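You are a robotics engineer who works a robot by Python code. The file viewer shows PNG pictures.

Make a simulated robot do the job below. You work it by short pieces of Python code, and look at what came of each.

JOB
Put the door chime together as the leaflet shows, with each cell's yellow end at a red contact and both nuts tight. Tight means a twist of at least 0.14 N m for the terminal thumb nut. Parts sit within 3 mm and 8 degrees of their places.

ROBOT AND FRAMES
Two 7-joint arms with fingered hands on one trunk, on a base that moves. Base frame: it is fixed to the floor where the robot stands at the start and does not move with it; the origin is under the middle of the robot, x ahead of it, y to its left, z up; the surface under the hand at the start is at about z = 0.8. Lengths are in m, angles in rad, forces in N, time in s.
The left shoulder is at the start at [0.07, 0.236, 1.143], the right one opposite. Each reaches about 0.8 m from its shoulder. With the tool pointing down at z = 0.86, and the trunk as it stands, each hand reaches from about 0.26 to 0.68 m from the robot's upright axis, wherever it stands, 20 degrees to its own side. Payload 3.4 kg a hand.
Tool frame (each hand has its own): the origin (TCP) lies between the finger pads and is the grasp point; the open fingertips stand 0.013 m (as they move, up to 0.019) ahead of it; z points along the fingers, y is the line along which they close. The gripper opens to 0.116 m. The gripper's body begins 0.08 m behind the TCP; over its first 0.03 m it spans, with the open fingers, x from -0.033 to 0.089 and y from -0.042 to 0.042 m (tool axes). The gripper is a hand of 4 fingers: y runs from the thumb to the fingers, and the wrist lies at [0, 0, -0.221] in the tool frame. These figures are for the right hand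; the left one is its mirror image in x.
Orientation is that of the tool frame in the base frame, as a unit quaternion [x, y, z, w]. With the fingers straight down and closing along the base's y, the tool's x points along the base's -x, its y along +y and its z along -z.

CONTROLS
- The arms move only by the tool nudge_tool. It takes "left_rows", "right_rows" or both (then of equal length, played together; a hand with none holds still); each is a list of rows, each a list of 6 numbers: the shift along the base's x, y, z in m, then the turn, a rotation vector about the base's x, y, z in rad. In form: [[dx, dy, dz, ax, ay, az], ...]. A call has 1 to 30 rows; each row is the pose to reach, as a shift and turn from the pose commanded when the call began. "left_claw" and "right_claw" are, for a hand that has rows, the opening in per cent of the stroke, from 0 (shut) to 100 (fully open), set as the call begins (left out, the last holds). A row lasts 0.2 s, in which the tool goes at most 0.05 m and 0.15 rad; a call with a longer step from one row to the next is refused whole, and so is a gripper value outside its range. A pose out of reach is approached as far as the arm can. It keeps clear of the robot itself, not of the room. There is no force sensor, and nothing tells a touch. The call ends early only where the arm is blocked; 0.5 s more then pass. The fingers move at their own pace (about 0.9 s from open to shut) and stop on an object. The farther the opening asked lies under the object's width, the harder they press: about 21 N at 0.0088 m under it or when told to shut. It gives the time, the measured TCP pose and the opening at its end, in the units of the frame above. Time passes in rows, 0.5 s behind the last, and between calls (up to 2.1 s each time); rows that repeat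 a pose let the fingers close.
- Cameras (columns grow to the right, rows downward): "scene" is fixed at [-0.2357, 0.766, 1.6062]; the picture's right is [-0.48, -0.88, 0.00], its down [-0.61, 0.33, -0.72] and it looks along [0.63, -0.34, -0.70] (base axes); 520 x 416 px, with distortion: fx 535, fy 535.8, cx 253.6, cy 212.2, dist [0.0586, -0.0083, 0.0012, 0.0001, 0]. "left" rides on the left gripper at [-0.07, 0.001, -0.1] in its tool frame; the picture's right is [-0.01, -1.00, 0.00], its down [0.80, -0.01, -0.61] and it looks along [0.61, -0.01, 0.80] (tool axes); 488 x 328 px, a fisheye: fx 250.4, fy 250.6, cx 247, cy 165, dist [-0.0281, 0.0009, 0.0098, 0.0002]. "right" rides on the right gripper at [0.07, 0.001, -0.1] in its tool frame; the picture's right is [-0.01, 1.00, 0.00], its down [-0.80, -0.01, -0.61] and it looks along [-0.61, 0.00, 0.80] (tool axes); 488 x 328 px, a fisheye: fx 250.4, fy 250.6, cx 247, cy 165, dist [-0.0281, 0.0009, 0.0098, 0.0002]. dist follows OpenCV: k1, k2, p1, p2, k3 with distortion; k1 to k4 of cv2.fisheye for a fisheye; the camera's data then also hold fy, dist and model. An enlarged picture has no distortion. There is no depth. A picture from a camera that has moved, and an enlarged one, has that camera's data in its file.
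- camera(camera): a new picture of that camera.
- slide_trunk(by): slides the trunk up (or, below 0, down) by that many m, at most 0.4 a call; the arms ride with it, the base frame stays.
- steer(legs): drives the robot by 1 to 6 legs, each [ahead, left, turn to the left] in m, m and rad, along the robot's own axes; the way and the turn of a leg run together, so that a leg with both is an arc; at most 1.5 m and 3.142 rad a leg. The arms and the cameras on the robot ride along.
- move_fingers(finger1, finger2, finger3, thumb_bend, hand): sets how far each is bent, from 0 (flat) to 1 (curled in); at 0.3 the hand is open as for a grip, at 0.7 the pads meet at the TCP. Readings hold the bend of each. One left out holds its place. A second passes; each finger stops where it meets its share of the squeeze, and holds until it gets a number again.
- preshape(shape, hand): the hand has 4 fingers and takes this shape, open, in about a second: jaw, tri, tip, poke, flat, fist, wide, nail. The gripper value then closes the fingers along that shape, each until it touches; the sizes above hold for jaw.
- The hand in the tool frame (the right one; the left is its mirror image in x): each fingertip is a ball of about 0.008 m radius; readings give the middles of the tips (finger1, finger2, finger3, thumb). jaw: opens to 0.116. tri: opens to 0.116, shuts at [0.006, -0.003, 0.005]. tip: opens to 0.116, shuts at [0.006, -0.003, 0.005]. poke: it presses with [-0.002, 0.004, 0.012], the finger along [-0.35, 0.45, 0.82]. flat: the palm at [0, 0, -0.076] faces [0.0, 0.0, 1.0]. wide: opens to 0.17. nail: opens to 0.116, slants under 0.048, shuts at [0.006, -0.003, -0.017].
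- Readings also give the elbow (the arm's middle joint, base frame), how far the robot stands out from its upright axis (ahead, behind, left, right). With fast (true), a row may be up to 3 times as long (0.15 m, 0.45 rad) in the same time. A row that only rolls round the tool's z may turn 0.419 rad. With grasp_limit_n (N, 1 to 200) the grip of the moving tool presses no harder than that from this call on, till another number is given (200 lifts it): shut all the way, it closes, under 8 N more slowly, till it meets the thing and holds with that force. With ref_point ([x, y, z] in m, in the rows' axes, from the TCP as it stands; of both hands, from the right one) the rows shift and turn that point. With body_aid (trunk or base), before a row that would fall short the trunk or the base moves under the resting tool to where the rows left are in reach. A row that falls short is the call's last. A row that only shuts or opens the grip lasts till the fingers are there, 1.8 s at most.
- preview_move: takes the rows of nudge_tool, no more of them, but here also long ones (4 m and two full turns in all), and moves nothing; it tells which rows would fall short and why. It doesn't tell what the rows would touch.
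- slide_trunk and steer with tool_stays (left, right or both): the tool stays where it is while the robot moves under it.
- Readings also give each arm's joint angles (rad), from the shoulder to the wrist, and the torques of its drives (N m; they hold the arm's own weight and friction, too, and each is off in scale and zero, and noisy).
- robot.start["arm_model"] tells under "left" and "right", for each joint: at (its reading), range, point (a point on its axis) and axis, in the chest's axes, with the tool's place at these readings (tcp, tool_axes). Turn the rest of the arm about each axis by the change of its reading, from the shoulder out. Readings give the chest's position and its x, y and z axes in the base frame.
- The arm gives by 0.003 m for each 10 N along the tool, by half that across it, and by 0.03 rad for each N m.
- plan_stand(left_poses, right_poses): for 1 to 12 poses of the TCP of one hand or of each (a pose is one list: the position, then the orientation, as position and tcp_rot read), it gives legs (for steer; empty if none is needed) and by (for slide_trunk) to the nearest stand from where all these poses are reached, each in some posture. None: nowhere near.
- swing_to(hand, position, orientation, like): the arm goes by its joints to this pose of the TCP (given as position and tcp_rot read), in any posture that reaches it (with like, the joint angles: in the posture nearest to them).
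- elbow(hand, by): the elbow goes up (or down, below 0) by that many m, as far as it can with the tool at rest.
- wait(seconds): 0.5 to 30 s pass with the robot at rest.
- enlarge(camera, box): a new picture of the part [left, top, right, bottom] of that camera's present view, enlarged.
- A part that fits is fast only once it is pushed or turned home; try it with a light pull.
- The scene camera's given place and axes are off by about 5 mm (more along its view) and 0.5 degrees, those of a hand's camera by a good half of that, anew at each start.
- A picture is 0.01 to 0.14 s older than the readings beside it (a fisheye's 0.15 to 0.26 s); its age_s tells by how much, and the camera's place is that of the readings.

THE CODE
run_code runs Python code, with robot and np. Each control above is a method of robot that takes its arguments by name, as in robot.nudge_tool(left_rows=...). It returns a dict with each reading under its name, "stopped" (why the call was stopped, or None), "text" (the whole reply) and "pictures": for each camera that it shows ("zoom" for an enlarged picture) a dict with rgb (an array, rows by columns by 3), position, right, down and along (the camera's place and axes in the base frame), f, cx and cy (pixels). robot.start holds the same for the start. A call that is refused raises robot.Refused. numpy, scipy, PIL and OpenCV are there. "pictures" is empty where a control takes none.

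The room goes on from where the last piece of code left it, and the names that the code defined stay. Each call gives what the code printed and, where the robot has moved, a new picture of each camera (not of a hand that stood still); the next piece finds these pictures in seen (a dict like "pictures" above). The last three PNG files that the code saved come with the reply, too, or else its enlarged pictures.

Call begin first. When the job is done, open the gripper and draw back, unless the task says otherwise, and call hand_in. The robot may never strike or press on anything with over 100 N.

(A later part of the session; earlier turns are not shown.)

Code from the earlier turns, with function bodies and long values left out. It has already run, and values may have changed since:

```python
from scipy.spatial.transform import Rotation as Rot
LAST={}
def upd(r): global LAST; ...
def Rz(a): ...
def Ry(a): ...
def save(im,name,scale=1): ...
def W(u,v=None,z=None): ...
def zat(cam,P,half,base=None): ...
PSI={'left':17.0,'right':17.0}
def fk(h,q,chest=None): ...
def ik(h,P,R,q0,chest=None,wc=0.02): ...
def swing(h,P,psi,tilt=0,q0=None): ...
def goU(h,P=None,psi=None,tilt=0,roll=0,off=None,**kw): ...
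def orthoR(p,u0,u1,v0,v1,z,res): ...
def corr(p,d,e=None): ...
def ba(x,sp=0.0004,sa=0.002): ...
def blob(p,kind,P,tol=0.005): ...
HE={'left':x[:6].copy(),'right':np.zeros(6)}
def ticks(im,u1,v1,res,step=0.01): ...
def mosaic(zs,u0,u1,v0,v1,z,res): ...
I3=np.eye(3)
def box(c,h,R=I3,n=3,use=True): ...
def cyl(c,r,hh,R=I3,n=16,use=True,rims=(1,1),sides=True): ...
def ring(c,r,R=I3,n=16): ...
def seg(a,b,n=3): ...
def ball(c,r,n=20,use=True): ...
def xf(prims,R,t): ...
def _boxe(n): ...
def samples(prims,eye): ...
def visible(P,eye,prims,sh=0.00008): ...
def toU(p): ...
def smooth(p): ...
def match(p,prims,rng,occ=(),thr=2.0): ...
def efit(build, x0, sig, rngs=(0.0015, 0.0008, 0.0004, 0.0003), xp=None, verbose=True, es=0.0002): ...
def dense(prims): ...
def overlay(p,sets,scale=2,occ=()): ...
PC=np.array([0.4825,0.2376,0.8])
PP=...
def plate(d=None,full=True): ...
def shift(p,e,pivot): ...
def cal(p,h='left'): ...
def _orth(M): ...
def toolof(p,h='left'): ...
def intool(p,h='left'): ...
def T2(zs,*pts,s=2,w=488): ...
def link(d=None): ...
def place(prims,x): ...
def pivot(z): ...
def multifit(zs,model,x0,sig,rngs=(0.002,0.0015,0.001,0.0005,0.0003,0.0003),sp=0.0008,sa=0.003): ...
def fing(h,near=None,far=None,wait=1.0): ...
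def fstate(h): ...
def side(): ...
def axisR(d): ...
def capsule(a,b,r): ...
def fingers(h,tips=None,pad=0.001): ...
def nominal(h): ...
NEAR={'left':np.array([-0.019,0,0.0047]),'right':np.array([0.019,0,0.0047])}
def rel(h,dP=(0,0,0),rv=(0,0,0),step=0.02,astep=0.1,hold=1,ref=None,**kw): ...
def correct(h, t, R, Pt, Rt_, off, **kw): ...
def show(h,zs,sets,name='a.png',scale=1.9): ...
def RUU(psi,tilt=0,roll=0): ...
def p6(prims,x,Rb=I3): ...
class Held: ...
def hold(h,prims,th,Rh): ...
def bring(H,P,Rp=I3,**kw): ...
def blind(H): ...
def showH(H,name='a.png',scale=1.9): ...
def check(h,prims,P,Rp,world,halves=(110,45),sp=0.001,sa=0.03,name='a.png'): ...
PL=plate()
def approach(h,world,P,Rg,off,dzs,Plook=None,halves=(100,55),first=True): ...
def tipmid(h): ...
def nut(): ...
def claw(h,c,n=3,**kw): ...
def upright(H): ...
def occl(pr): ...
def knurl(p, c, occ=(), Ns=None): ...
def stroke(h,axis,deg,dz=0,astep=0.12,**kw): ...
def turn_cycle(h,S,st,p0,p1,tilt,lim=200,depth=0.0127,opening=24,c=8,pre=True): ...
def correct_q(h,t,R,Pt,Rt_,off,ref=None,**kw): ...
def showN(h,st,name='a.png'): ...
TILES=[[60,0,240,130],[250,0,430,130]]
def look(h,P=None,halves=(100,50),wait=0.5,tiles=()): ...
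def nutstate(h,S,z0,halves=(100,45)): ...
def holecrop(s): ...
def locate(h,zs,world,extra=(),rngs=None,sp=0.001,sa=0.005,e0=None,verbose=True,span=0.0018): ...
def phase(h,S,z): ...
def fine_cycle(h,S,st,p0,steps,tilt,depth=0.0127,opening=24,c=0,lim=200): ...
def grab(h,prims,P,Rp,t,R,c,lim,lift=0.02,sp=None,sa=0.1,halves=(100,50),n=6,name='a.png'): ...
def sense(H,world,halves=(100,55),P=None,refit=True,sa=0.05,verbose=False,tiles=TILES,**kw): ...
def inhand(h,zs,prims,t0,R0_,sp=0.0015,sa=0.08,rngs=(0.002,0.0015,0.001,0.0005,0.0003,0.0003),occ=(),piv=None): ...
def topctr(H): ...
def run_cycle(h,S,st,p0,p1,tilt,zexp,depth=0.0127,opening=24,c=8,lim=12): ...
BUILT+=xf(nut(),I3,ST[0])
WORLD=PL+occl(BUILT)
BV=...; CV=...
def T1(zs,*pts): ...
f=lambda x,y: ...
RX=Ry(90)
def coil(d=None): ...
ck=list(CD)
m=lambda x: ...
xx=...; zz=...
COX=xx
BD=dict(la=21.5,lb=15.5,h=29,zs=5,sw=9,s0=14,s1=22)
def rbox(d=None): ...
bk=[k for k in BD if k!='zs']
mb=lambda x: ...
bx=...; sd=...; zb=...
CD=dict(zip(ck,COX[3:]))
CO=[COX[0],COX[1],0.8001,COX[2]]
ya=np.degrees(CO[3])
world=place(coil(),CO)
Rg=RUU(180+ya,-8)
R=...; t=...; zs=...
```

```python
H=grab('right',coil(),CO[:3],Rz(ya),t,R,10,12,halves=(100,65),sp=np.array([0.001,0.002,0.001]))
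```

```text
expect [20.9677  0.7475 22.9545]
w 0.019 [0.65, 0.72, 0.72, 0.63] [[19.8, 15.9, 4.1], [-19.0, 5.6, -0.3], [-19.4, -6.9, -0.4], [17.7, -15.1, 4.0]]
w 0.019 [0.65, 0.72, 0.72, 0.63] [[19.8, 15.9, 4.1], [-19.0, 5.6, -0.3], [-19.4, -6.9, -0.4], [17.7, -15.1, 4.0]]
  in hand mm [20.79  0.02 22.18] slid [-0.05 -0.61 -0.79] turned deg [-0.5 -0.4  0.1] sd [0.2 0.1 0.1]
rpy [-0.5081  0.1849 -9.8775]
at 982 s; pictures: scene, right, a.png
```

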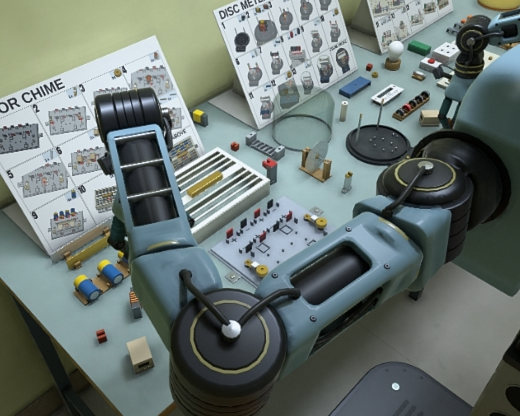

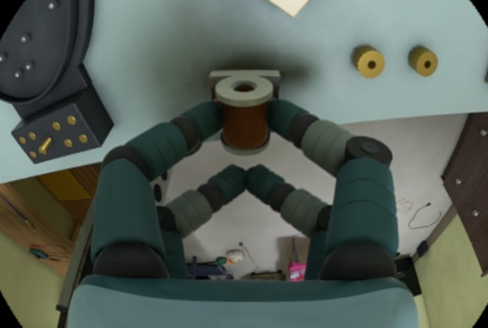

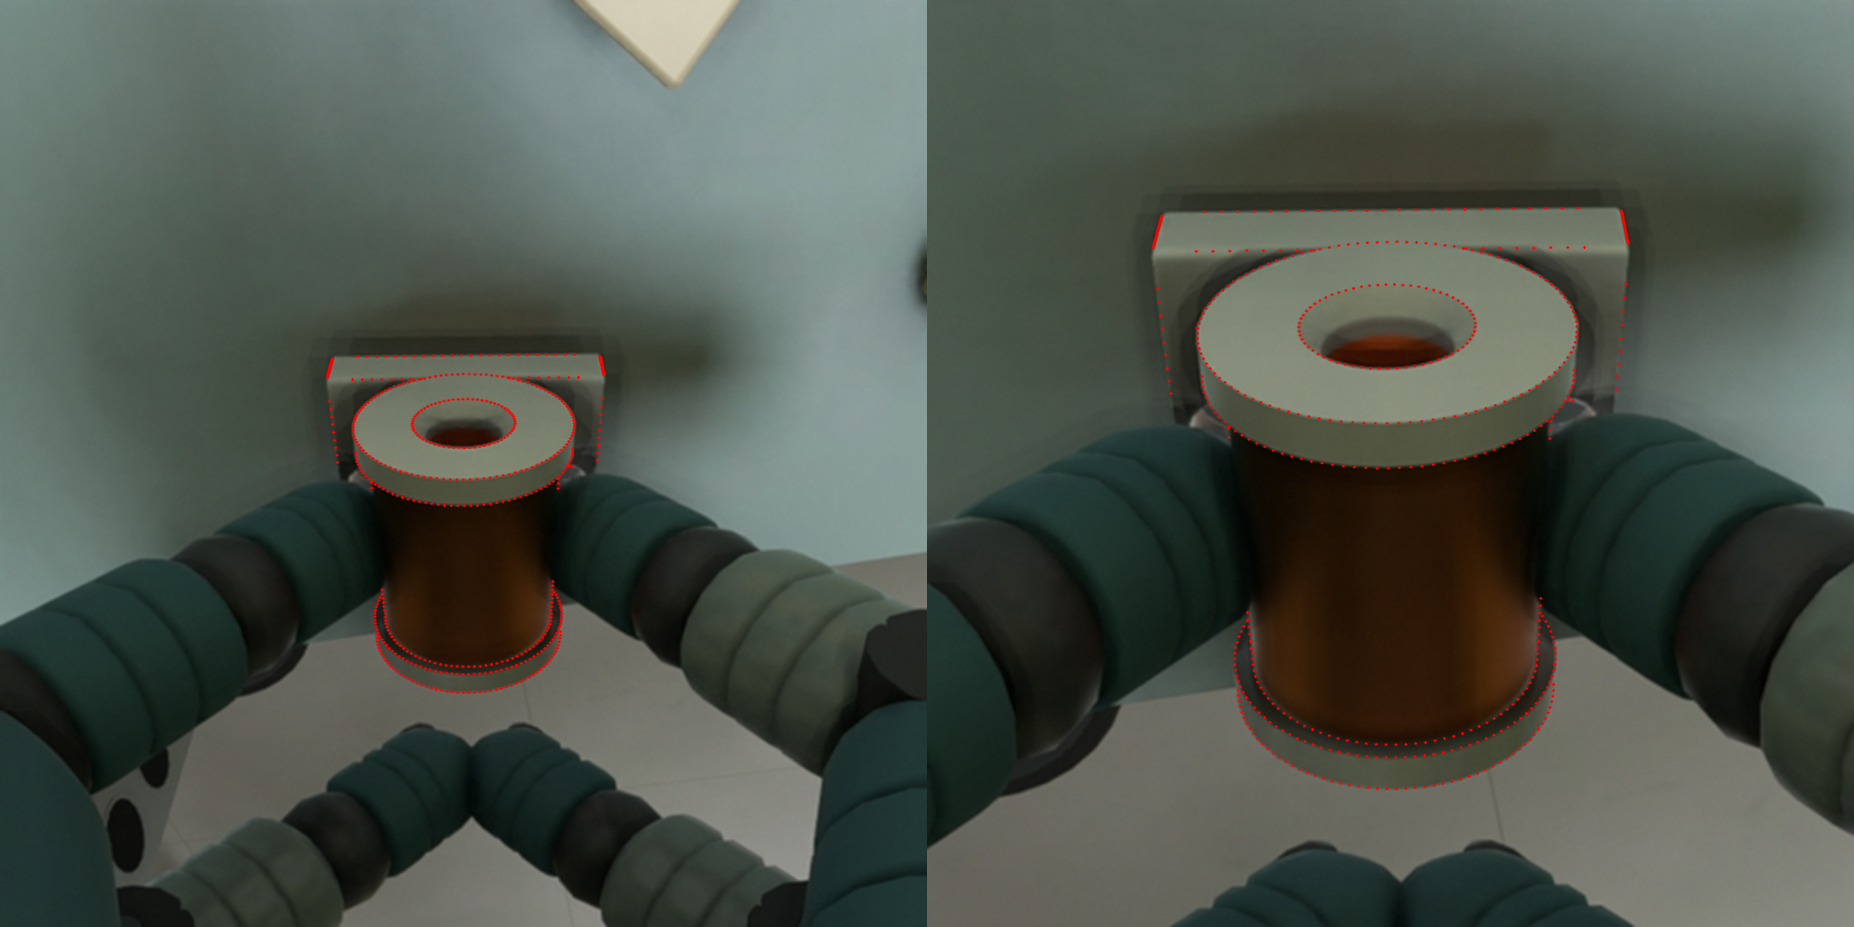

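```python
ZT=PC[2]+PP['zt']/1000
TC=np.array([PC[0]+PP['ac']/1000,PC[1],ZT]); print(TC)
SP1=np.array([0.0007,0.001,0.0006])
rel('right',[0.02,0.0,0.10],step=0.025)
blind(H); bring(H,[0.465,-0.1,0.93],step=0.035); blind(H); bring(H,TC+[0,0,0.10],step=0.035); PSI['right']=180; print(LAST['right_joint angles'])
blind(H); bring(H,TC+[0,0,0.022],step=0.02)
sense(H,WORLD,sp=SP1,sa=0.05,verbose=True,halves=(100,65)); bring(H,TC+[0,0,0.012]); sense(H,WORLD,refit=False,halves=(100,65)); bring(H,TC+[0,0,0.0075]); sense(H,WORLD,sp=SP1,verbose=True,halves=(100,65))
show('right',H.all[:3],[(WORLD,(0,255,0)),(xf(H.prims,H.Rp,H.P),(255,0,0))],scale=1.3)
```

```text
[0.4537 0.2376 0.8063]
  move mm [ 30.66 219.06   8.1 ] deg [ 0.49 -0.11  9.92]
  move mm [-11.25 336.51 -22.66] deg [0.21 0.14 0.12]
[1.342, -0.007, -1.503, 1.553, -1.669, 1.627, -0.03]
  move mm [ -0.63   0.29 -76.7 ] deg [ 0.02 -0.07 -0.45]
  in hand mm [19.98  0.6  22.08] slid [ 0.21 -0.34 -0.16] turned deg [-3.2 -3.5 -0.4] sd [0.2 0.1 0.1]
  cam shift mm [0.7 0.3 0.3] deg [ 0.03 -0.02  0.04] sd [0.06 0.06 0.07] score/pt 6.44 n 632
PART at [454.37 237.83 829.11] rpy [-3.   3.6  0.8]
  move mm [ -0.65  -0.23 -10.81] deg [ 3.   -3.57 -0.91]
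PART at [453.19 237.4  818.67] rpy [-0.4 -0.2 -0.3]
  move mm [ 0.53  0.2  -4.87] deg [0.4  0.16 0.28]
  in hand mm [19.97  0.72 21.94] slid [ 0.08  0.15 -0.15] turned deg [ 0.1 -0.3 -0. ] sd [0.2 0.1 0.1]
  cam shift mm [1.4 1.5 0.7] deg [-0.17 -0.06  0.07] sd [0.04 0.04 0.08] score/pt 6.40 n 596
PART at [453.26 236.64 813.35] rpy [0.1 0.5 0.2]
at 993 s; pictures: scene, right, a.png
```

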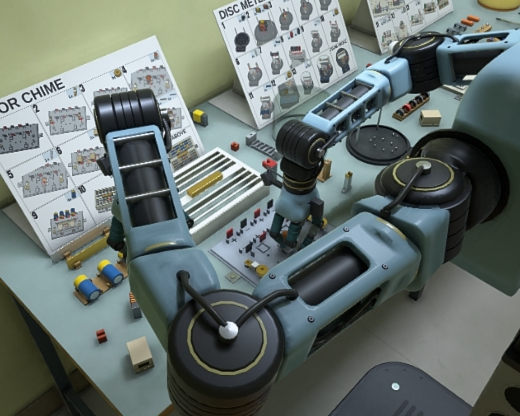

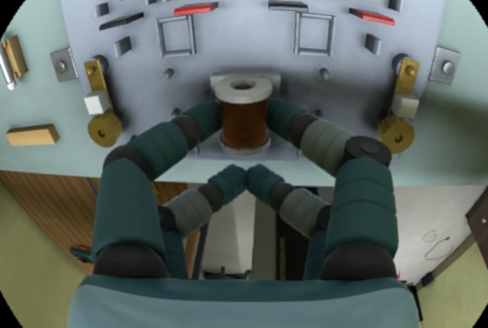

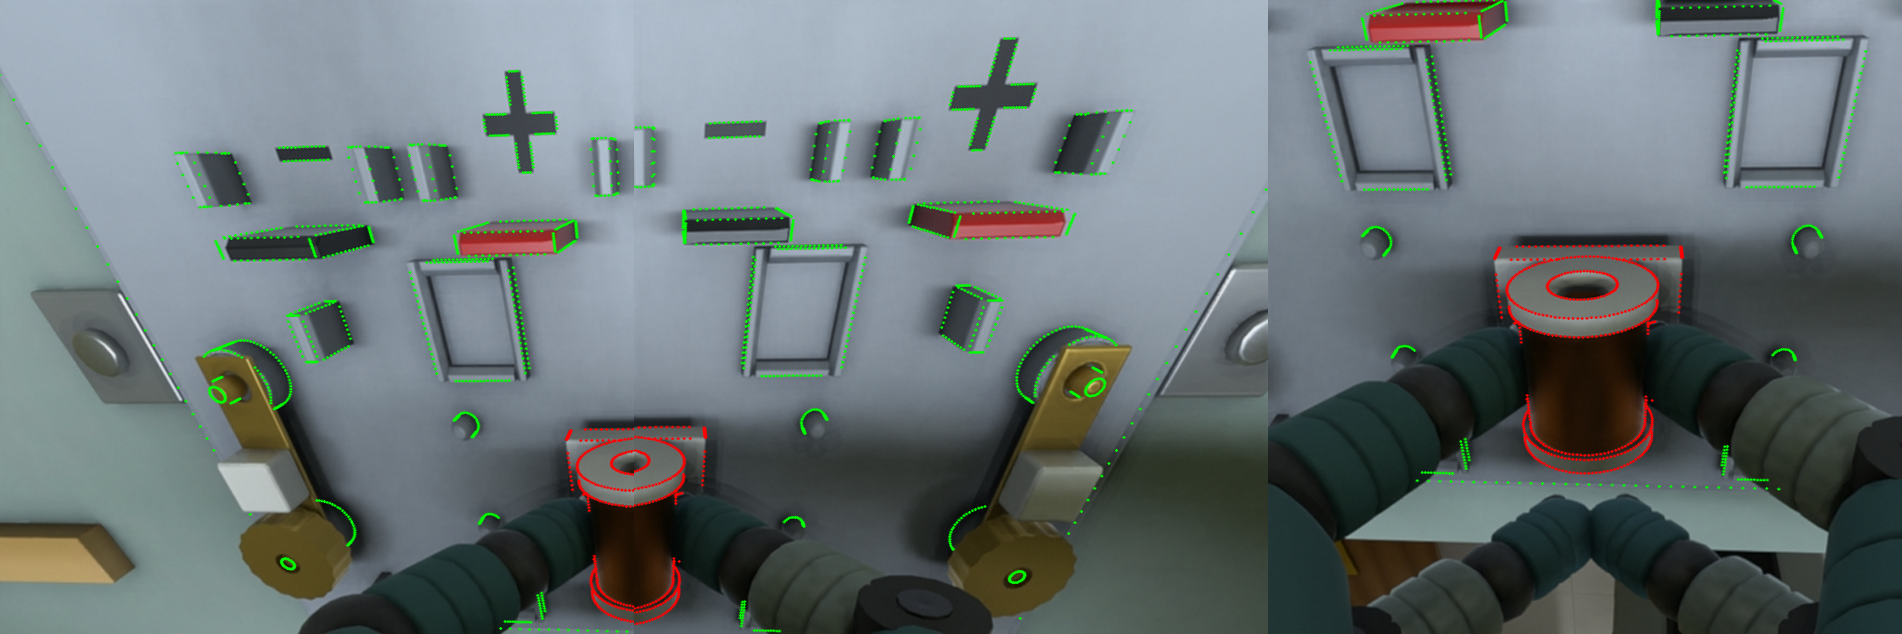

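```python
def descend(H,P,zs,Rp=I3,halves=(100,65),sp=SP1,tol=0.0012,sa=0.04,level=False):
    for z in zs:
        if level: bring(H,np.array(P)+[0,0,z],Rp,step=0.002)
        else:
            d=np.array(P)+[0,0,z]-H.P; print('  d',(d*1000).round(2)); rel(H.h,d,step=0.002)
        sense(H,WORLD,sp=sp,sa=sa,halves=halves)
        if H.P[2]>P[2]+max(z,0)+tol: print('held up'); return False
    return True
descend(H,TC,(0.005,0.003,0.001,-0.0012)); print(LAST['right_joint torques']); showH(H,scale=1.6)
```

```text
d [ 0.46  0.96 -2.05]
  in hand mm [20.    0.83 21.95] slid [0.03 0.08 0.01] turned deg [-0.1 -0.   0. ] sd [0.2 0.1 0.1]
PART at [453.67 238.08 811.67] rpy [-0.   0.6  0.2]
  d [ 0.04 -0.48 -2.37]
  in hand mm [19.95  0.72 21.94] slid [-0.03 -0.05 -0.01] turned deg [ 0.2 -0.   0.1] sd [0.2 0.1 0.1]
PART at [453.74 237.92 809.2 ] rpy [0.3 0.6 0.1]
  d [-0.02 -0.32 -1.9 ]
  in hand mm [20.11  0.68 21.95] slid [-0.04 -0.    0.02] turned deg [0.1 0.7 0.1] sd [0.3 0.1 0.1]
PART at [453.62 237.44 807.51] rpy [ 0.4 -0.2 -0.1]
  d [ 0.09  0.16 -2.41]
  in hand mm [20.31  0.56 21.74] slid [ 0.17 -0.19 -0.21] turned deg [-0.2  0.1  0.1] sd [0.3 0.1 0.1]
PART at [454.13 237.57 806.82] rpy [ 0.1 -0.4 -0.1]
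[7.17, -2.5, 4.83, 2.42, 0.15, 0.04, 0.0]
at 998 s; pictures: scene, right, a.png
```

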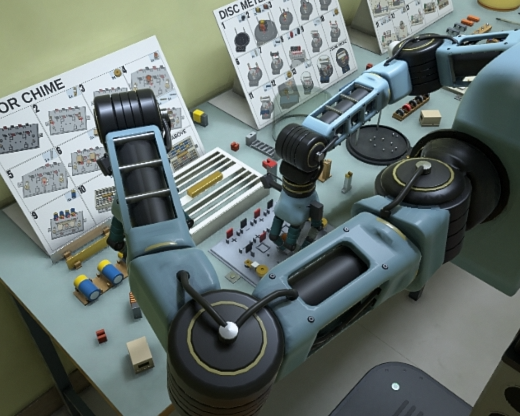

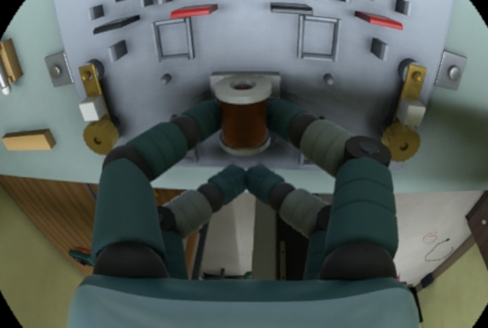

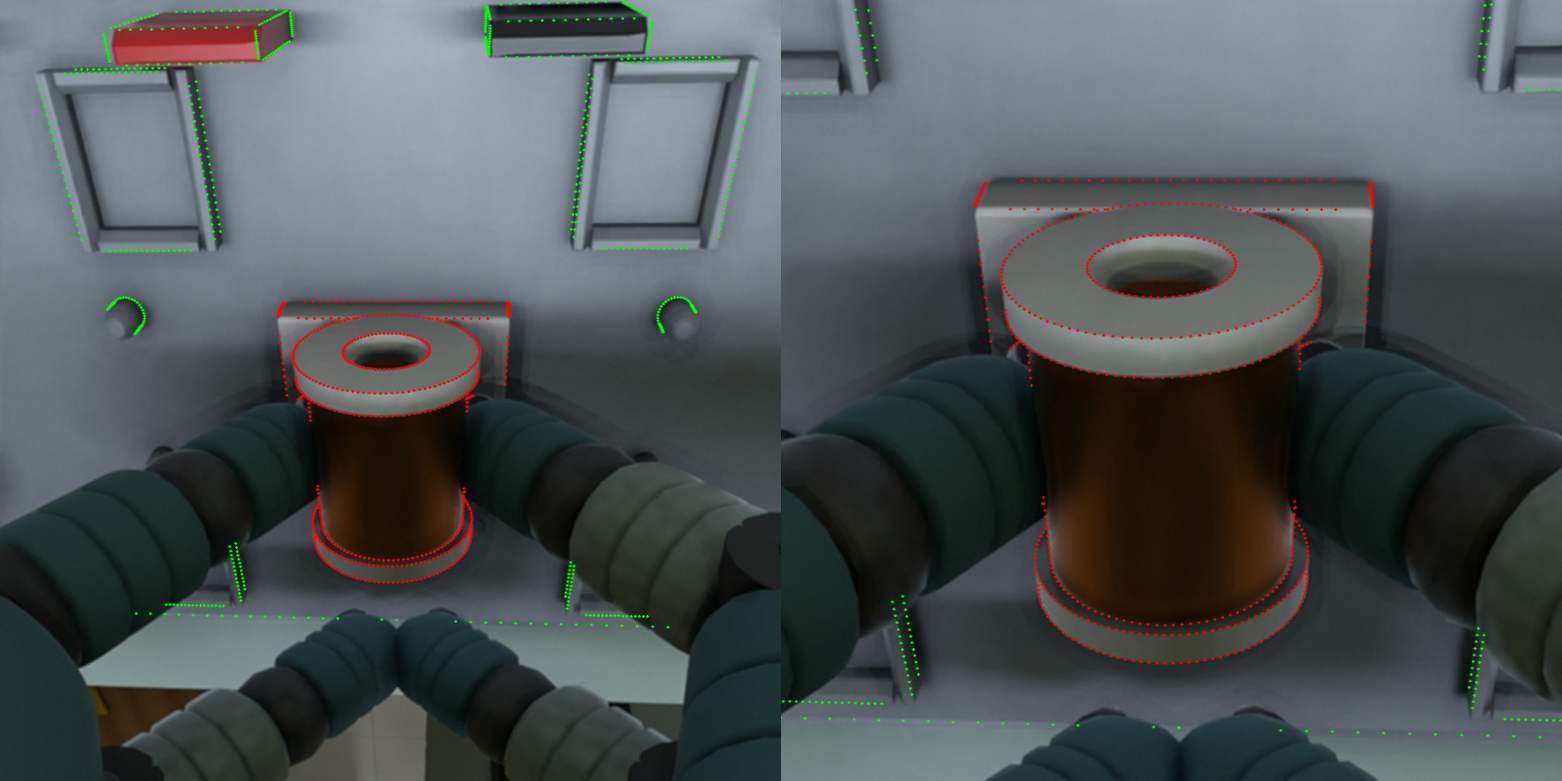

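```python
rel('right',[0,0,-0.002],step=0.002); sense(H,WORLD,sp=SP1,halves=(100,65)); print(LAST['right_joint torques'])
rel('right',[0,0,0.0035],step=0.002); sense(H,WORLD,sp=SP1,halves=(100,65)); print(LAST['right_joint torques'])
rel('right',[0,0,0.002],step=0.002); sense(H,WORLD,sp=SP1,halves=(100,65)); print(LAST['right_joint torques'])
```

```text
in hand mm [20.17  0.54 21.6 ] slid [-0.09  0.03 -0.14] turned deg [ 0.2 -0.2 -0. ] sd [0.3 0.1 0.1]
PART at [454.11 237.59 806.74] rpy [ 0.1 -0.5 -0.1]
[6.4, -1.92, 4.05, 1.38, -0.12, -0.32, -0.04]
  in hand mm [20.24  0.9  21.89] slid [-0.01  0.31  0.3 ] turned deg [-0.2  0.3  0. ] sd [0.3 0.1 0.1]
PART at [454.14 237.58 806.87] rpy [ 0.1 -0.4 -0.1]
[7.91, -1.41, 5.98, 2.05, -0.18, -0.25, -0.02]
  in hand mm [20.3   1.15 22.38] slid [-0.    0.24  0.49] turned deg [-0.1  0.2  0. ] sd [0.3 0.1 0.1]
PART at [454.17 237.6  806.88] rpy [ 0.1 -0.4 -0.1]
[9.36, -1.49, 6.85, 2.56, -0.22, -0.11, -0.02]
at 1001 s; pictures: scene, 1563_zoom.png, 1564_zoom.png, 1565_zoom.png
```

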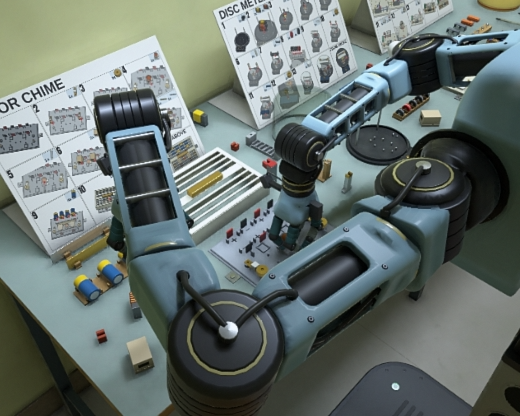

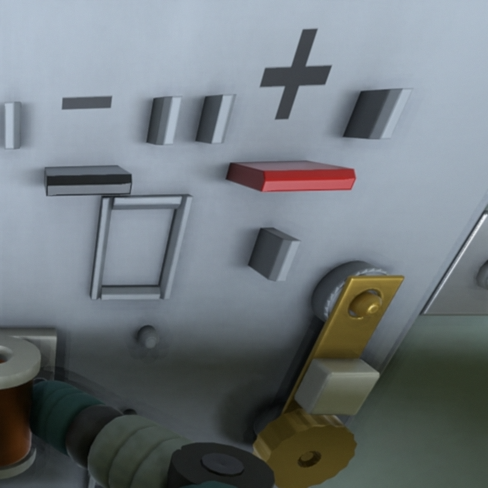

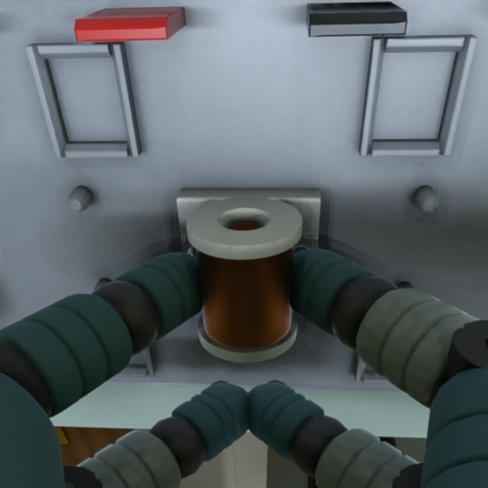

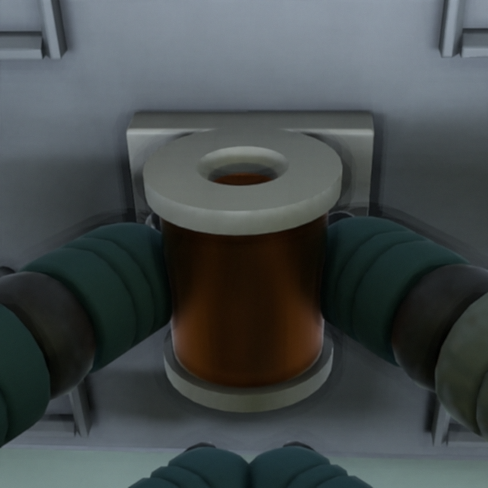

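```python
rel('right',[0,0,-0.002],step=0.002); claw('right',30,4); rel('right',[0,0,0.045],step=0.01)
def check(h,prims,P,Rp,world,halves=(100,55),sp=0.001,sa=0.03,name='a.png',scale=1.5):
    zs=look(h,P,halves,tiles=TILES); zs,t,R=locate(h,zs,world+occl(xf(prims,Rp,np.array(P))),verbose=False,sa=0.007); zs=zs[2:]; oc=xf(fingers(h),R,t)+occl(world)
    x,sd=efit(lambda x:[(z,p6(prims,x,Rp),oc) for z in zs],np.r_[P,0,0,0],np.r_[np.ones(3)*sp,np.ones(3)*sa])
    print('CHECK offset mm',((x[:3]-P)*1000).round(2),'deg',np.degrees(x[3:]).round(1),'sd',(sd[:3]*1000).round(2))
    if name: show(h,zs,[(world,(0,255,0)),(p6(prims,x,Rp),(255,0,0))],name,scale)
    return x
COIL=check('right',coil(),TC,I3,WORLD,name=None)
BUILT+=xf(coil(),I3,TC); WORLD=PL+occl(BUILT)
goU('right',[0.45,0.15,0.95],180,0); goU('right',[0.47,-0.12,0.98],180,0)
claw('left',60,3)
PG=np.array([0.508,0.428,0.815]); PV=[]
for psi,tilt in ((0,10),(70,20),(-70,15)):
    r=goU('left',[PG[0],PG[1],0.885],psi,tilt,off=NEAR['left'],hold=2,step=0.03); print(r['left_joint angles'])
    PV+=look('left',PG,(55,))
save(np.hstack([z['rgb'] for z in PV]),'a.png',1.35)
```

```text
efit n 331 med mm 0.075
CHECK offset mm [ 0.38 -0.06  0.77] deg [ 0.1 -0.4 -0. ] sd [0.08 0.06 0.16]
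  go err mm [ 1.8 -3.9 -1. ] deg [ 0.  -0.   0.1]
[1.19, 1.168, -1.398, 1.92, -1.656, 1.581, -0.824]
[1.086, 1.274, -1.304, 1.868, -1.421, 1.344, 0.18]
[1.288, 1.098, -1.524, 1.963, -1.859, 1.684, -1.915]
at 1021 s; pictures: scene, right, left, a.png
```

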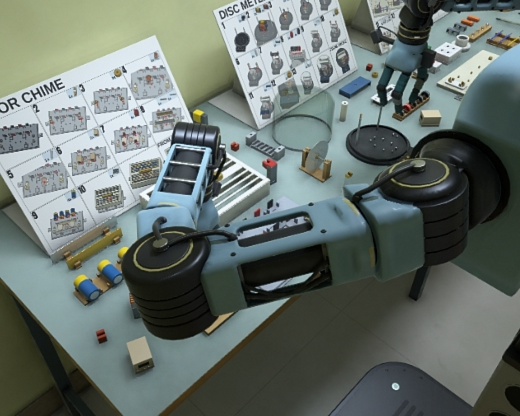

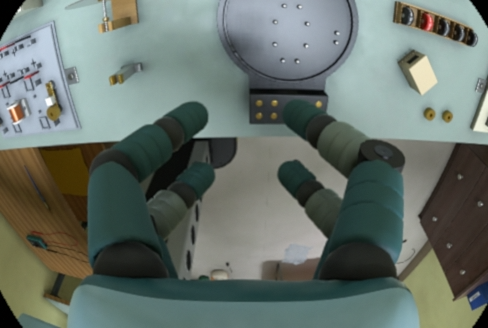

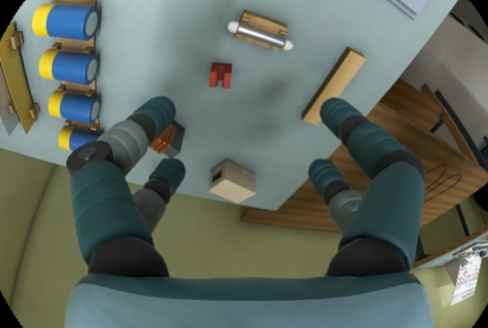

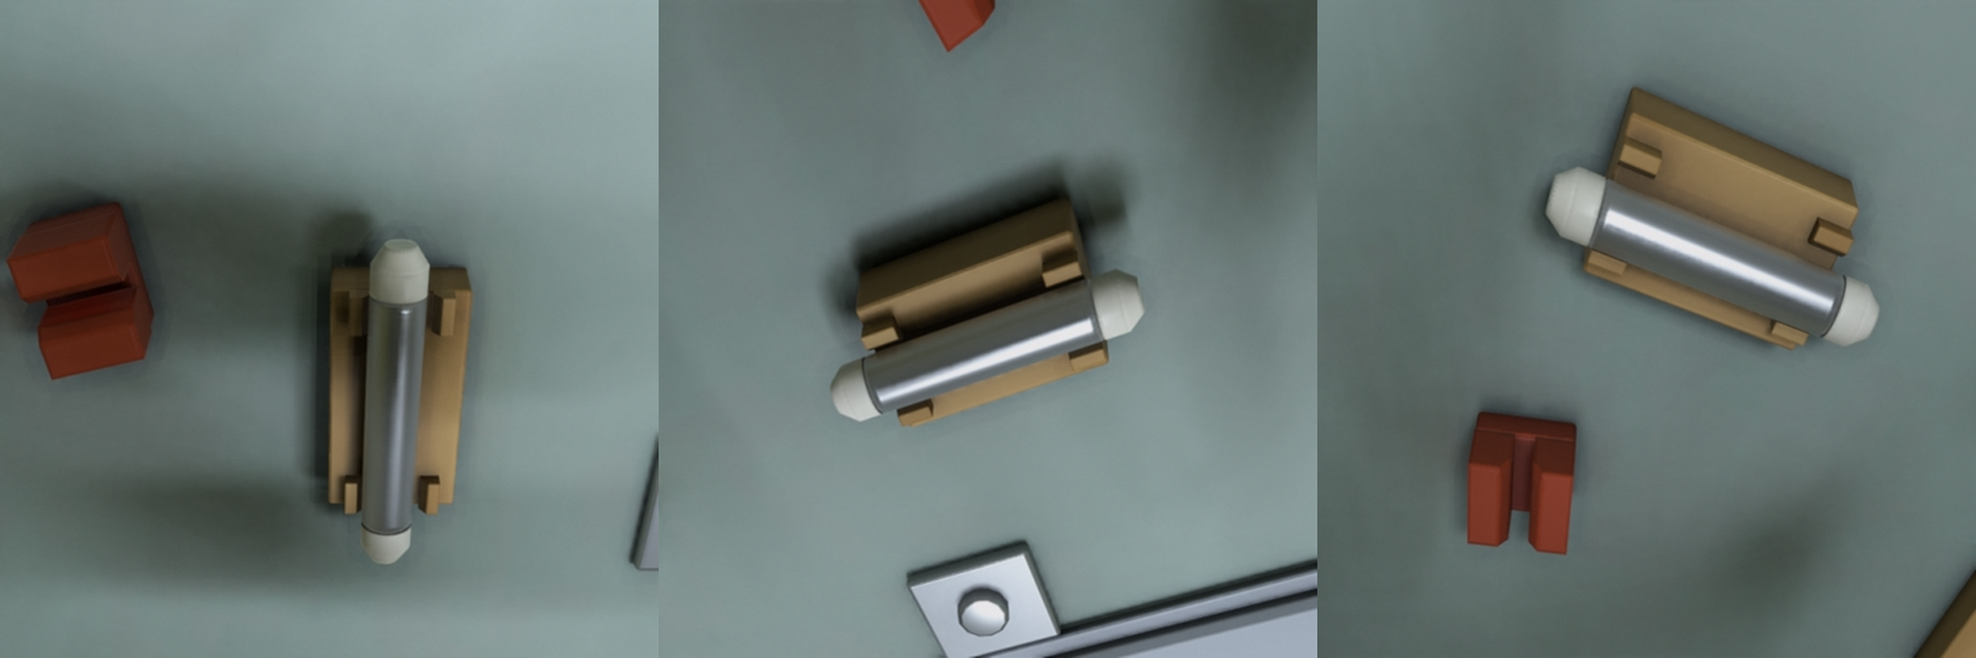

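```python
def T3(zs,*pts): return T2(zs,*pts,s=1.35)
a=T3(PV,(401,243),(1140,297),(1549,201)); b=T3(PV,(385,560),(833,394),(1876,317))
T3(PV,(469,290),None,(1629,113)); T3(PV,(453,501),None,(1857,209)); T3(PV,(333,288),(1073,228),None); T3(PV,(330,501),(859,316),None); T3(PV,(448,296),None,(1622,160)); T3(PV,(466,268),None,(1633,88))
GD=dict(r=4.2,ls=18,lc=21.5,le=25,re=2.3)
def plunger(d=None):
    d={k:v/1000 for k,v in (d or GD).items()}
    L=[cyl([0,0,0],d['r'],d['ls'],RX,n=30)]
    for s in(-1,1):
        L+=[cyl([s*(d['ls']+d['lc'])/2,0,0],d['r'],(d['lc']-d['ls'])/2,RX,n=9,rims=(0,0)),cyl([s*(d['le']+d['lc'])/2,0,0],d['re'],(d['le']-d['lc'])/2,RX,n=12,rims=((1,0) if s<0 else (0,1)),sides=False)]
    return L
gk=list(GD); c=(a+b)/2; ya=np.arctan2(*(a-b)[1::-1]); print(c,ya)
m=lambda x:place(plunger(dict(zip(gk,x[4:9]))),x[:4])+[box([x[9],x[10],0.8001+x[11]/2],[x[12],x[13],x[11]/2],n=6)]
xx,sd,zz=multifit(PV,m,list(c)+[ya]+[GD[k] for k in gk]+[c[0],c[1],0.011,0.018,0.010],[0.002]*3+[0.03]+[0.7]*5+[0.002]*5,rngs=(0.002,0.0015,0.001,0.0007,0.0005,0.0003,0.0003),sp=0.001); print(xx,sd)
save(np.hstack([overlay(z,[(m(xx),(0,255,255))],1.35) for z in zz]),'a.png')
```

```text
[524.4 418.4 813.4] [[-7.1, 3.8], [2.9, 2.1], [0.5, -6.0]]
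[476.6 418.  810.9] [[-4.7, -0.4], [1.0, 3.0], [1.5, -3.2]]
[517.9 407.3 810.6] [[-1.2, 2.2], [-1.6, -2.3]]
[486.5 406.8 811.1] [[-1.5, 2.9], [-2.1, -3.4]]
[516.7 426.3 804.5] [[-0.6, -1.4], [-1.0, 1.3]]
[484.4 426.2 806.4] [[0.3, 0.9], [0.6, -0.9]]
[517.9 410.8 814.5] [[-2.7, 5.2], [-3.8, -5.4]]
[517.7 407.1 801.7] [[-1.8, 3.3], [-2.4, -3.5]]
[0.5005 0.4182 0.8122] 0.007826977123215749
efit n 329 med mm 0.046
[ 0.5007  0.4186  0.8114 -0.0008  4.051  17.3942 21.5    23.4537  2.1409  0.5004  0.4179  0.0094  0.0168  0.0111] [0.0006 0.0006 0.0002 0.0026 0.0277 0.0623 0.7    0.0937 0.1156 0.0006 0.0006 0.0002 0.0001 0.0001]
at 1021 s; pictures: a.png
```

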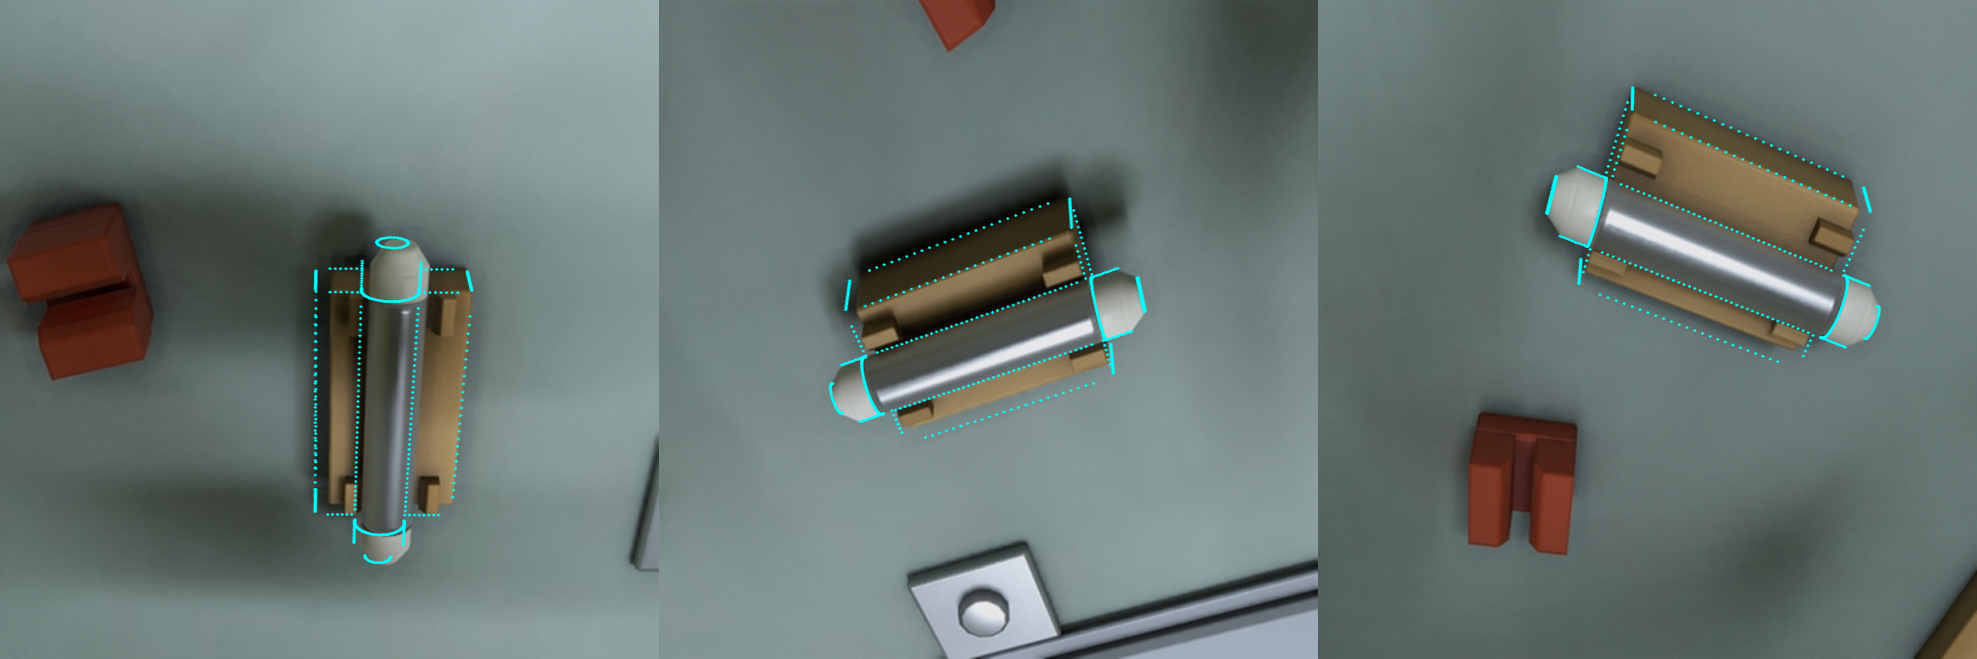

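```python
def anchored(h,P,half,anchor,ah=70):
    upd(robot.wait(seconds=0.5)); b=corr(nominal(h),HE[h])
    za=cal(zat(h,W(anchor),ah,b),h); zp=[cal(zat(h,W(q),half,b),h) for q in (P if np.ndim(P)==2 else [P])]
    zs,t,R=locate(h,[za]+zp,WORLD,verbose=True,sa=0.006,span=0.0024); return zs[1:]
PG=np.array([0.5005,0.417,0.813]); M1=np.array([0.508,0.466,0.81]); PV=[];MV=[]
for psi,tilt,dv in ((-30,15,-0.02),(20,30,-0.01),(80,20,0),(150,15,-0.02)):
    r=goU('left',[PG[0],PG[1]+dv,0.885],psi,tilt,off=NEAR['left'],hold=2,step=0.03)
    z=anchored('left',[PG,M1],45,[0.51,0.31,0.81]); PV.append(z[0]); MV.append(z[1])
m=lambda x:place(plunger(dict(zip(gk,x[4:9]))),x[:4])+[box([x[9],x[10],0.8001+x[11]/2],[x[12],x[13],x[11]/2],n=6)]
xx,sd,zz=multifit(PV,m,[0.5007,0.4172,0.813,0,4.05,17.4,21.0,23.5,2.15,0.5008,0.4167,0.009,0.016,0.0095],[0.002]*3+[0.03]+[0.5]*5+[0.002]*5,rngs=(0.002,0.0015,0.001,0.0007,0.0005,0.0003,0.0003),sp=0.0003,sa=0.002); print(xx,sd)
save(np.vstack([np.hstack([overlay(z,[(m(xx),(0,255,255))],1) for z in zz]),np.hstack([z['rgb'] for z in MV])]),'a.png')
```

```text
cam shift mm [-0.7 -0.5 -0.1] deg [ 0.18  0.07 -0.04] sd [0.16 0.19 0.34] score/pt 6.58 n 196
  cam shift mm [ 0.3 -0.3 -0.7] deg [-0.06 -0.2   0.12] sd [0.11 0.09 0.16] score/pt 7.14 n 552
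  cam shift mm [ 0.6  0.2 -0.4] deg [ 0.06 -0.16  0.12] sd [0.13 0.15 0.19] score/pt 7.14 n 542
  cam shift mm [0.2 0.5 0.6] deg [ 0.14 -0.03  0.15] sd [0.17 0.11 0.18] score/pt 7.06 n 251
efit n 358 med mm 0.041
[ 0.5018  0.4185  0.8131 -0.0007  4.0224 17.0814 21.     23.0738  2.2192  0.5016  0.4168  0.0087  0.0164  0.009 ] [0.0002 0.0002 0.0003 0.0018 0.0204 0.0394 0.5    0.0565 0.0774 0.0002 0.0002 0.0003 0.0001 0.0001]
at 1031 s; pictures: scene, left, a.png
```

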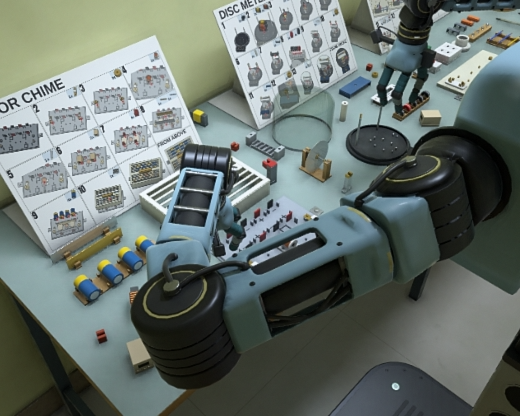

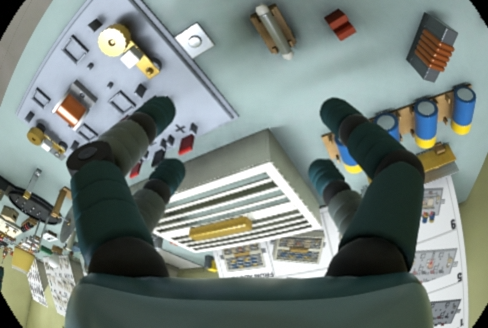

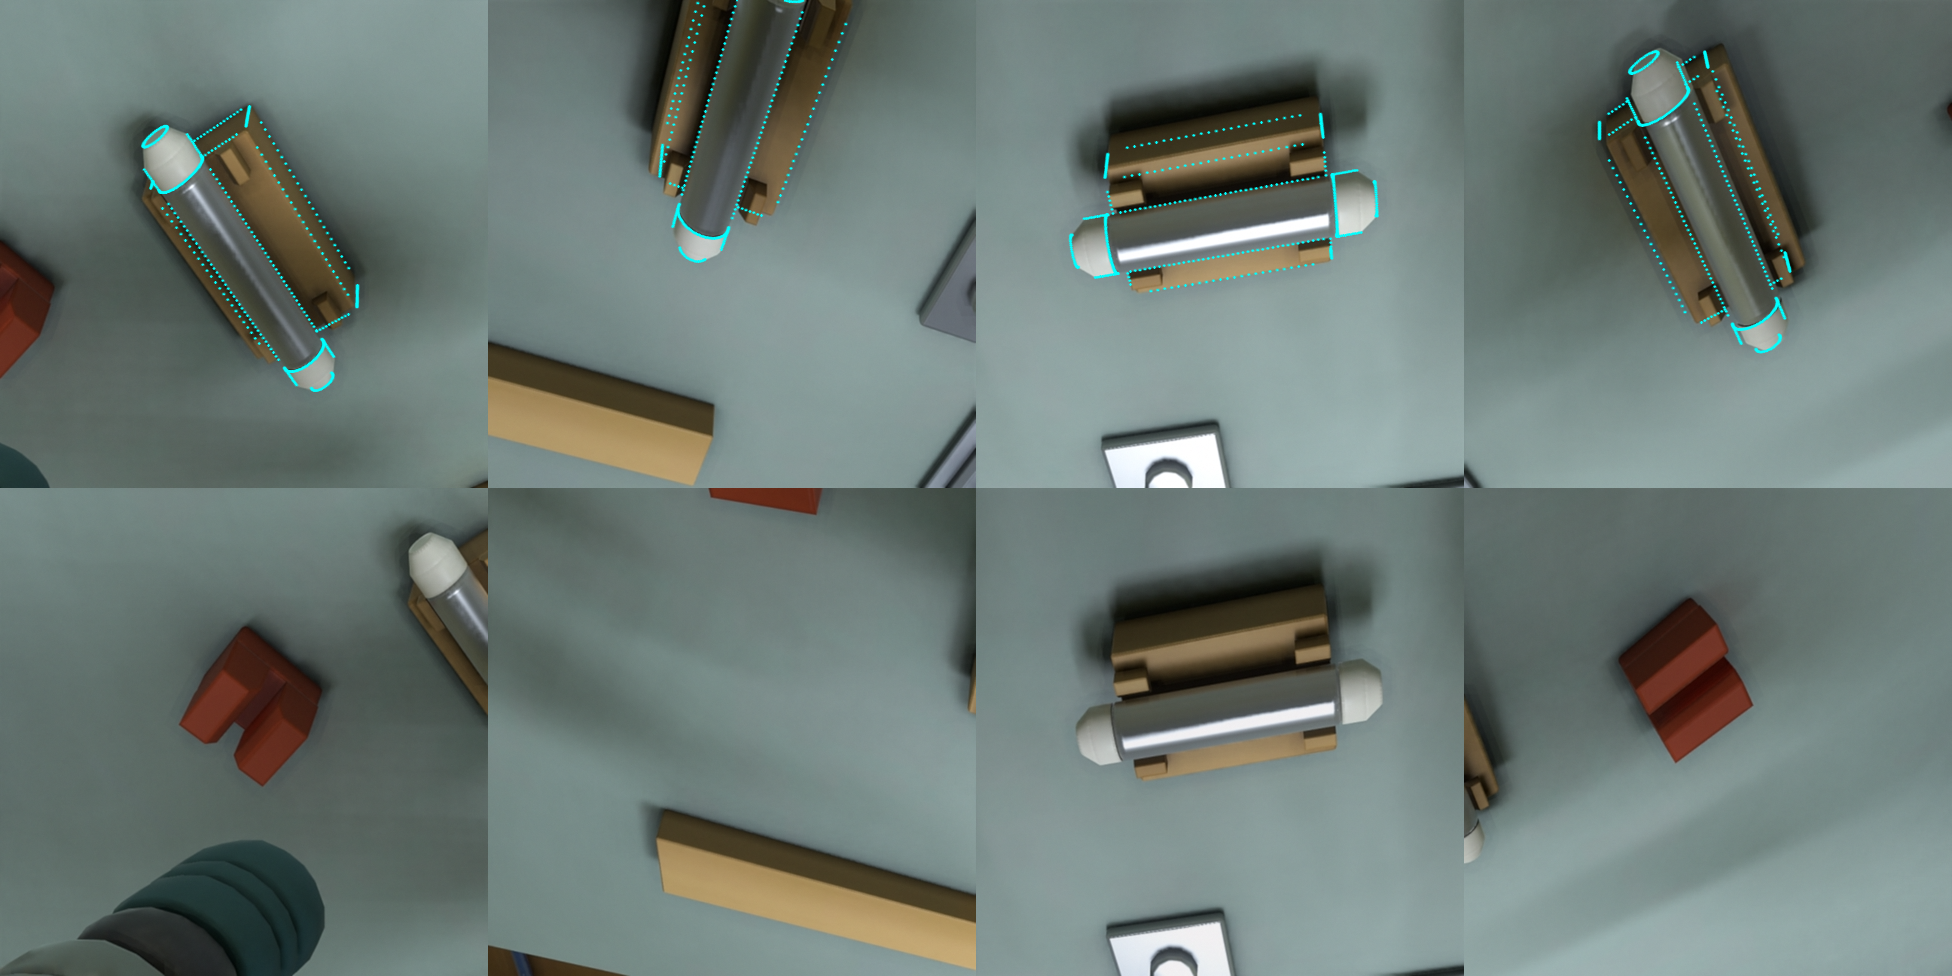

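```python
GD=dict(zip(gk,xx[4:9])); PG=list(xx[:4])
CRAD=[box([0.5016,0.4178,0.8045],[0.0164,0.010,0.0044],n=6)]
claw('left',20,4)
goU('left',[PG[0]-0.004,PG[1],0.87],0,8,off=NEAR['left'],step=0.03)
goU('left',[PG[0]-0.004,PG[1],0.84],0,8,off=NEAR['left'],step=0.02)
world=place(plunger(),PG)+CRAD+WORLD; Rg=RUU(0,8)
def approach(h,world,P,Rg,off,dzs,Plook=None,halves=(100,55),tiles=()):
    P=np.array(P,float)
    for i,dz in enumerate(dzs):
        zs=look(h,Plook if Plook is not None else P,halves,tiles=tiles); zs,t,R=locate(h,zs,world,verbose=(i==0))
        if dz is None: break
        correct(h,t,R,P+[0,0,dz],Rg,off,step=0.008)
    print('AT',((t+R@off-P)*1000).round(2),np.degrees(Rot.from_matrix(R@Rg.T).as_rotvec()).round(1))
    return zs[len(tiles):],t,R
zs,t,R=approach('left',world,[PG[0]-0.0032,PG[1],0.8178],Rg,NEAR['left'],[0.008,0.002,0,None],halves=(100,60),tiles=TILES[1:]); fstate('left')
show('left',zs,[(world,(255,0,0))],'b.png',1.5)
```

```text
cam shift mm [ 1.6  0.  -0.1] deg [ 0.01  0.02 -0.02] sd [0.07 0.04 0.13] score/pt 7.14 n 439
  move mm [  2.82  -0.14 -15.09] deg [-0.22  0.13 -0.39]
  move mm [-0.37 -0.73 -5.49] deg [-0.19  0.05  0.12]
  move mm [-0.71 -0.04 -1.34] deg [ 0.38 -0.07  0.09]
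AT [-0.52 -0.68 -0.09] [-0.  -0.2 -0.1]
w 0.0233 [0.62, 0.62, 0.62, 0.62] [[-18.5, 19.5, 3.7], [18.5, 20.0, 5.4], [19.3, -19.2, 3.7], [-18.3, -20.2, 5.0]]
at 1044 s; pictures: scene, left, b.png
```

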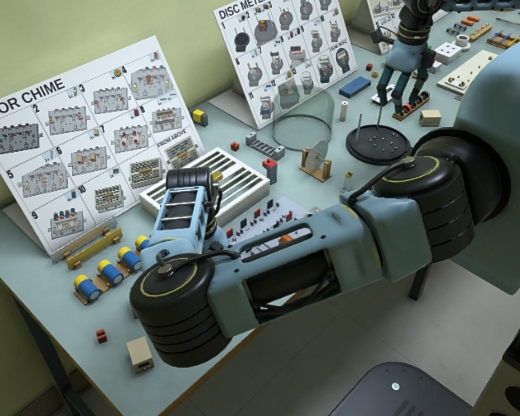

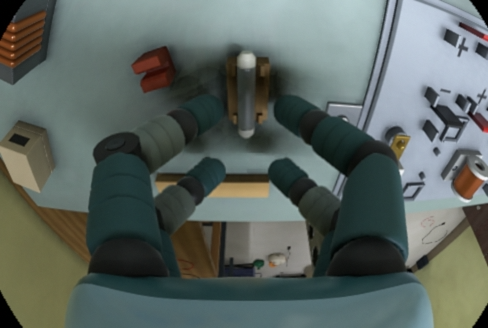

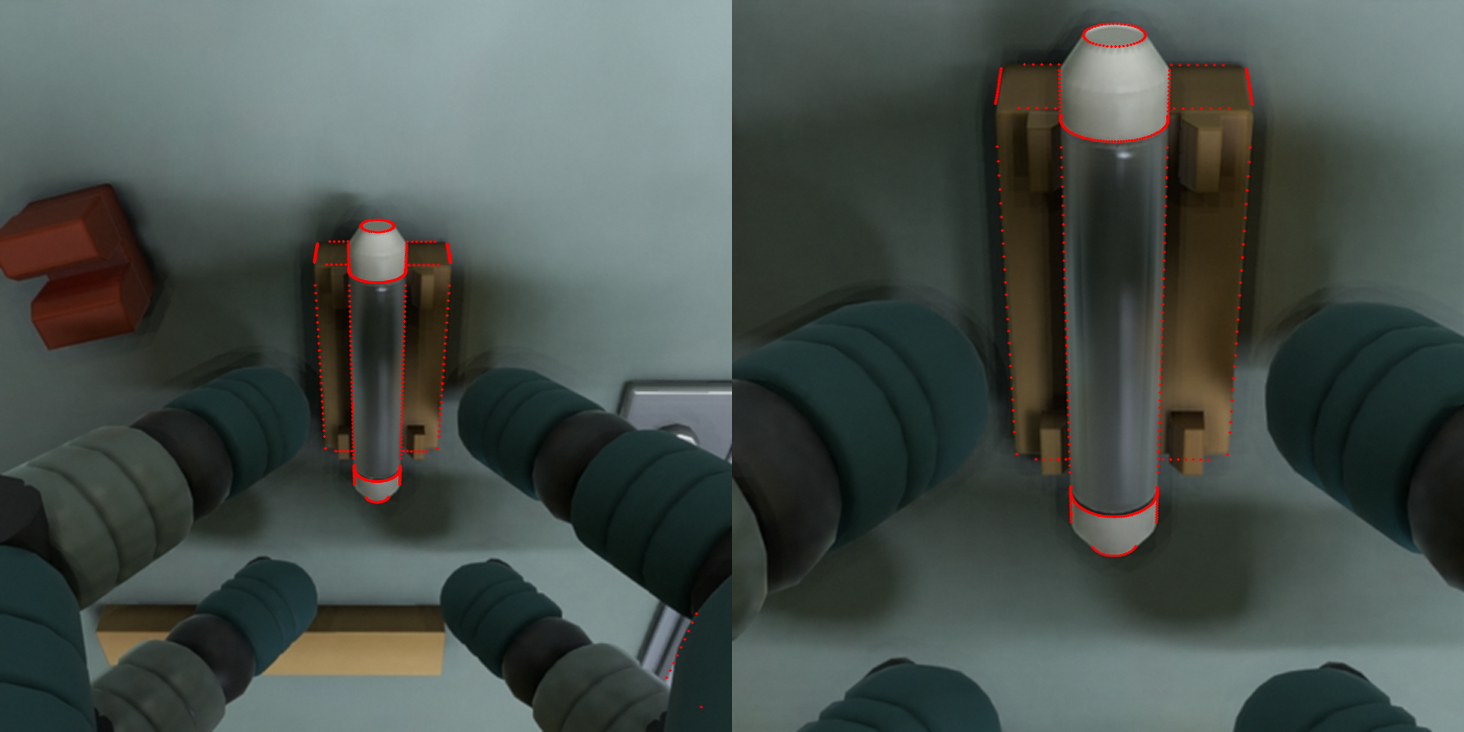

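```python
claw('left',12,4); fstate('left')
claw('left',0,8,grasp_limit_n=6); fstate('left'); z0=look('left',halves=(60,))[0]; save(z0['rgb'],'b.png',1.5)
H=grab('left',plunger(),PG[:3],I3,t,R,None,6,halves=(100,65),sp=np.array([0.001,0.002,0.001]),lift=0.012)
```

```text
w 0.0142 [0.66, 0.66, 0.66, 0.65] [[-19.2, 13.1, 3.5], [19.0, 14.0, 4.3], [19.7, -13.1, 4.1], [-19.2, -14.2, 4.4]]
w 0.0014 [0.69, 0.71, 0.71, 0.69] [[-19.8, 10.5, 4.5], [18.5, 4.2, 3.9], [19.8, -6.6, 4.0], [-18.4, -8.9, 5.0]]
expect [-23.311    0.685    8.7355]
w 0.0 [0.72, 0.71, 0.71, 0.73] [[-19.2, 5.2, 3.5], [18.5, 4.2, 3.9], [19.8, -6.6, 4.0], [-18.7, -5.4, 2.0]]
  in hand mm [-23.65  -0.46   8.11] slid [ 0.01 -0.62 -0.11] turned deg [ 0.4 -6.6 -0.4] sd [5.5 0.9 1.2]
rpy [-0.5071 -6.6206  0.4168]
at 1049 s; pictures: scene, left, b.png, a.png
```

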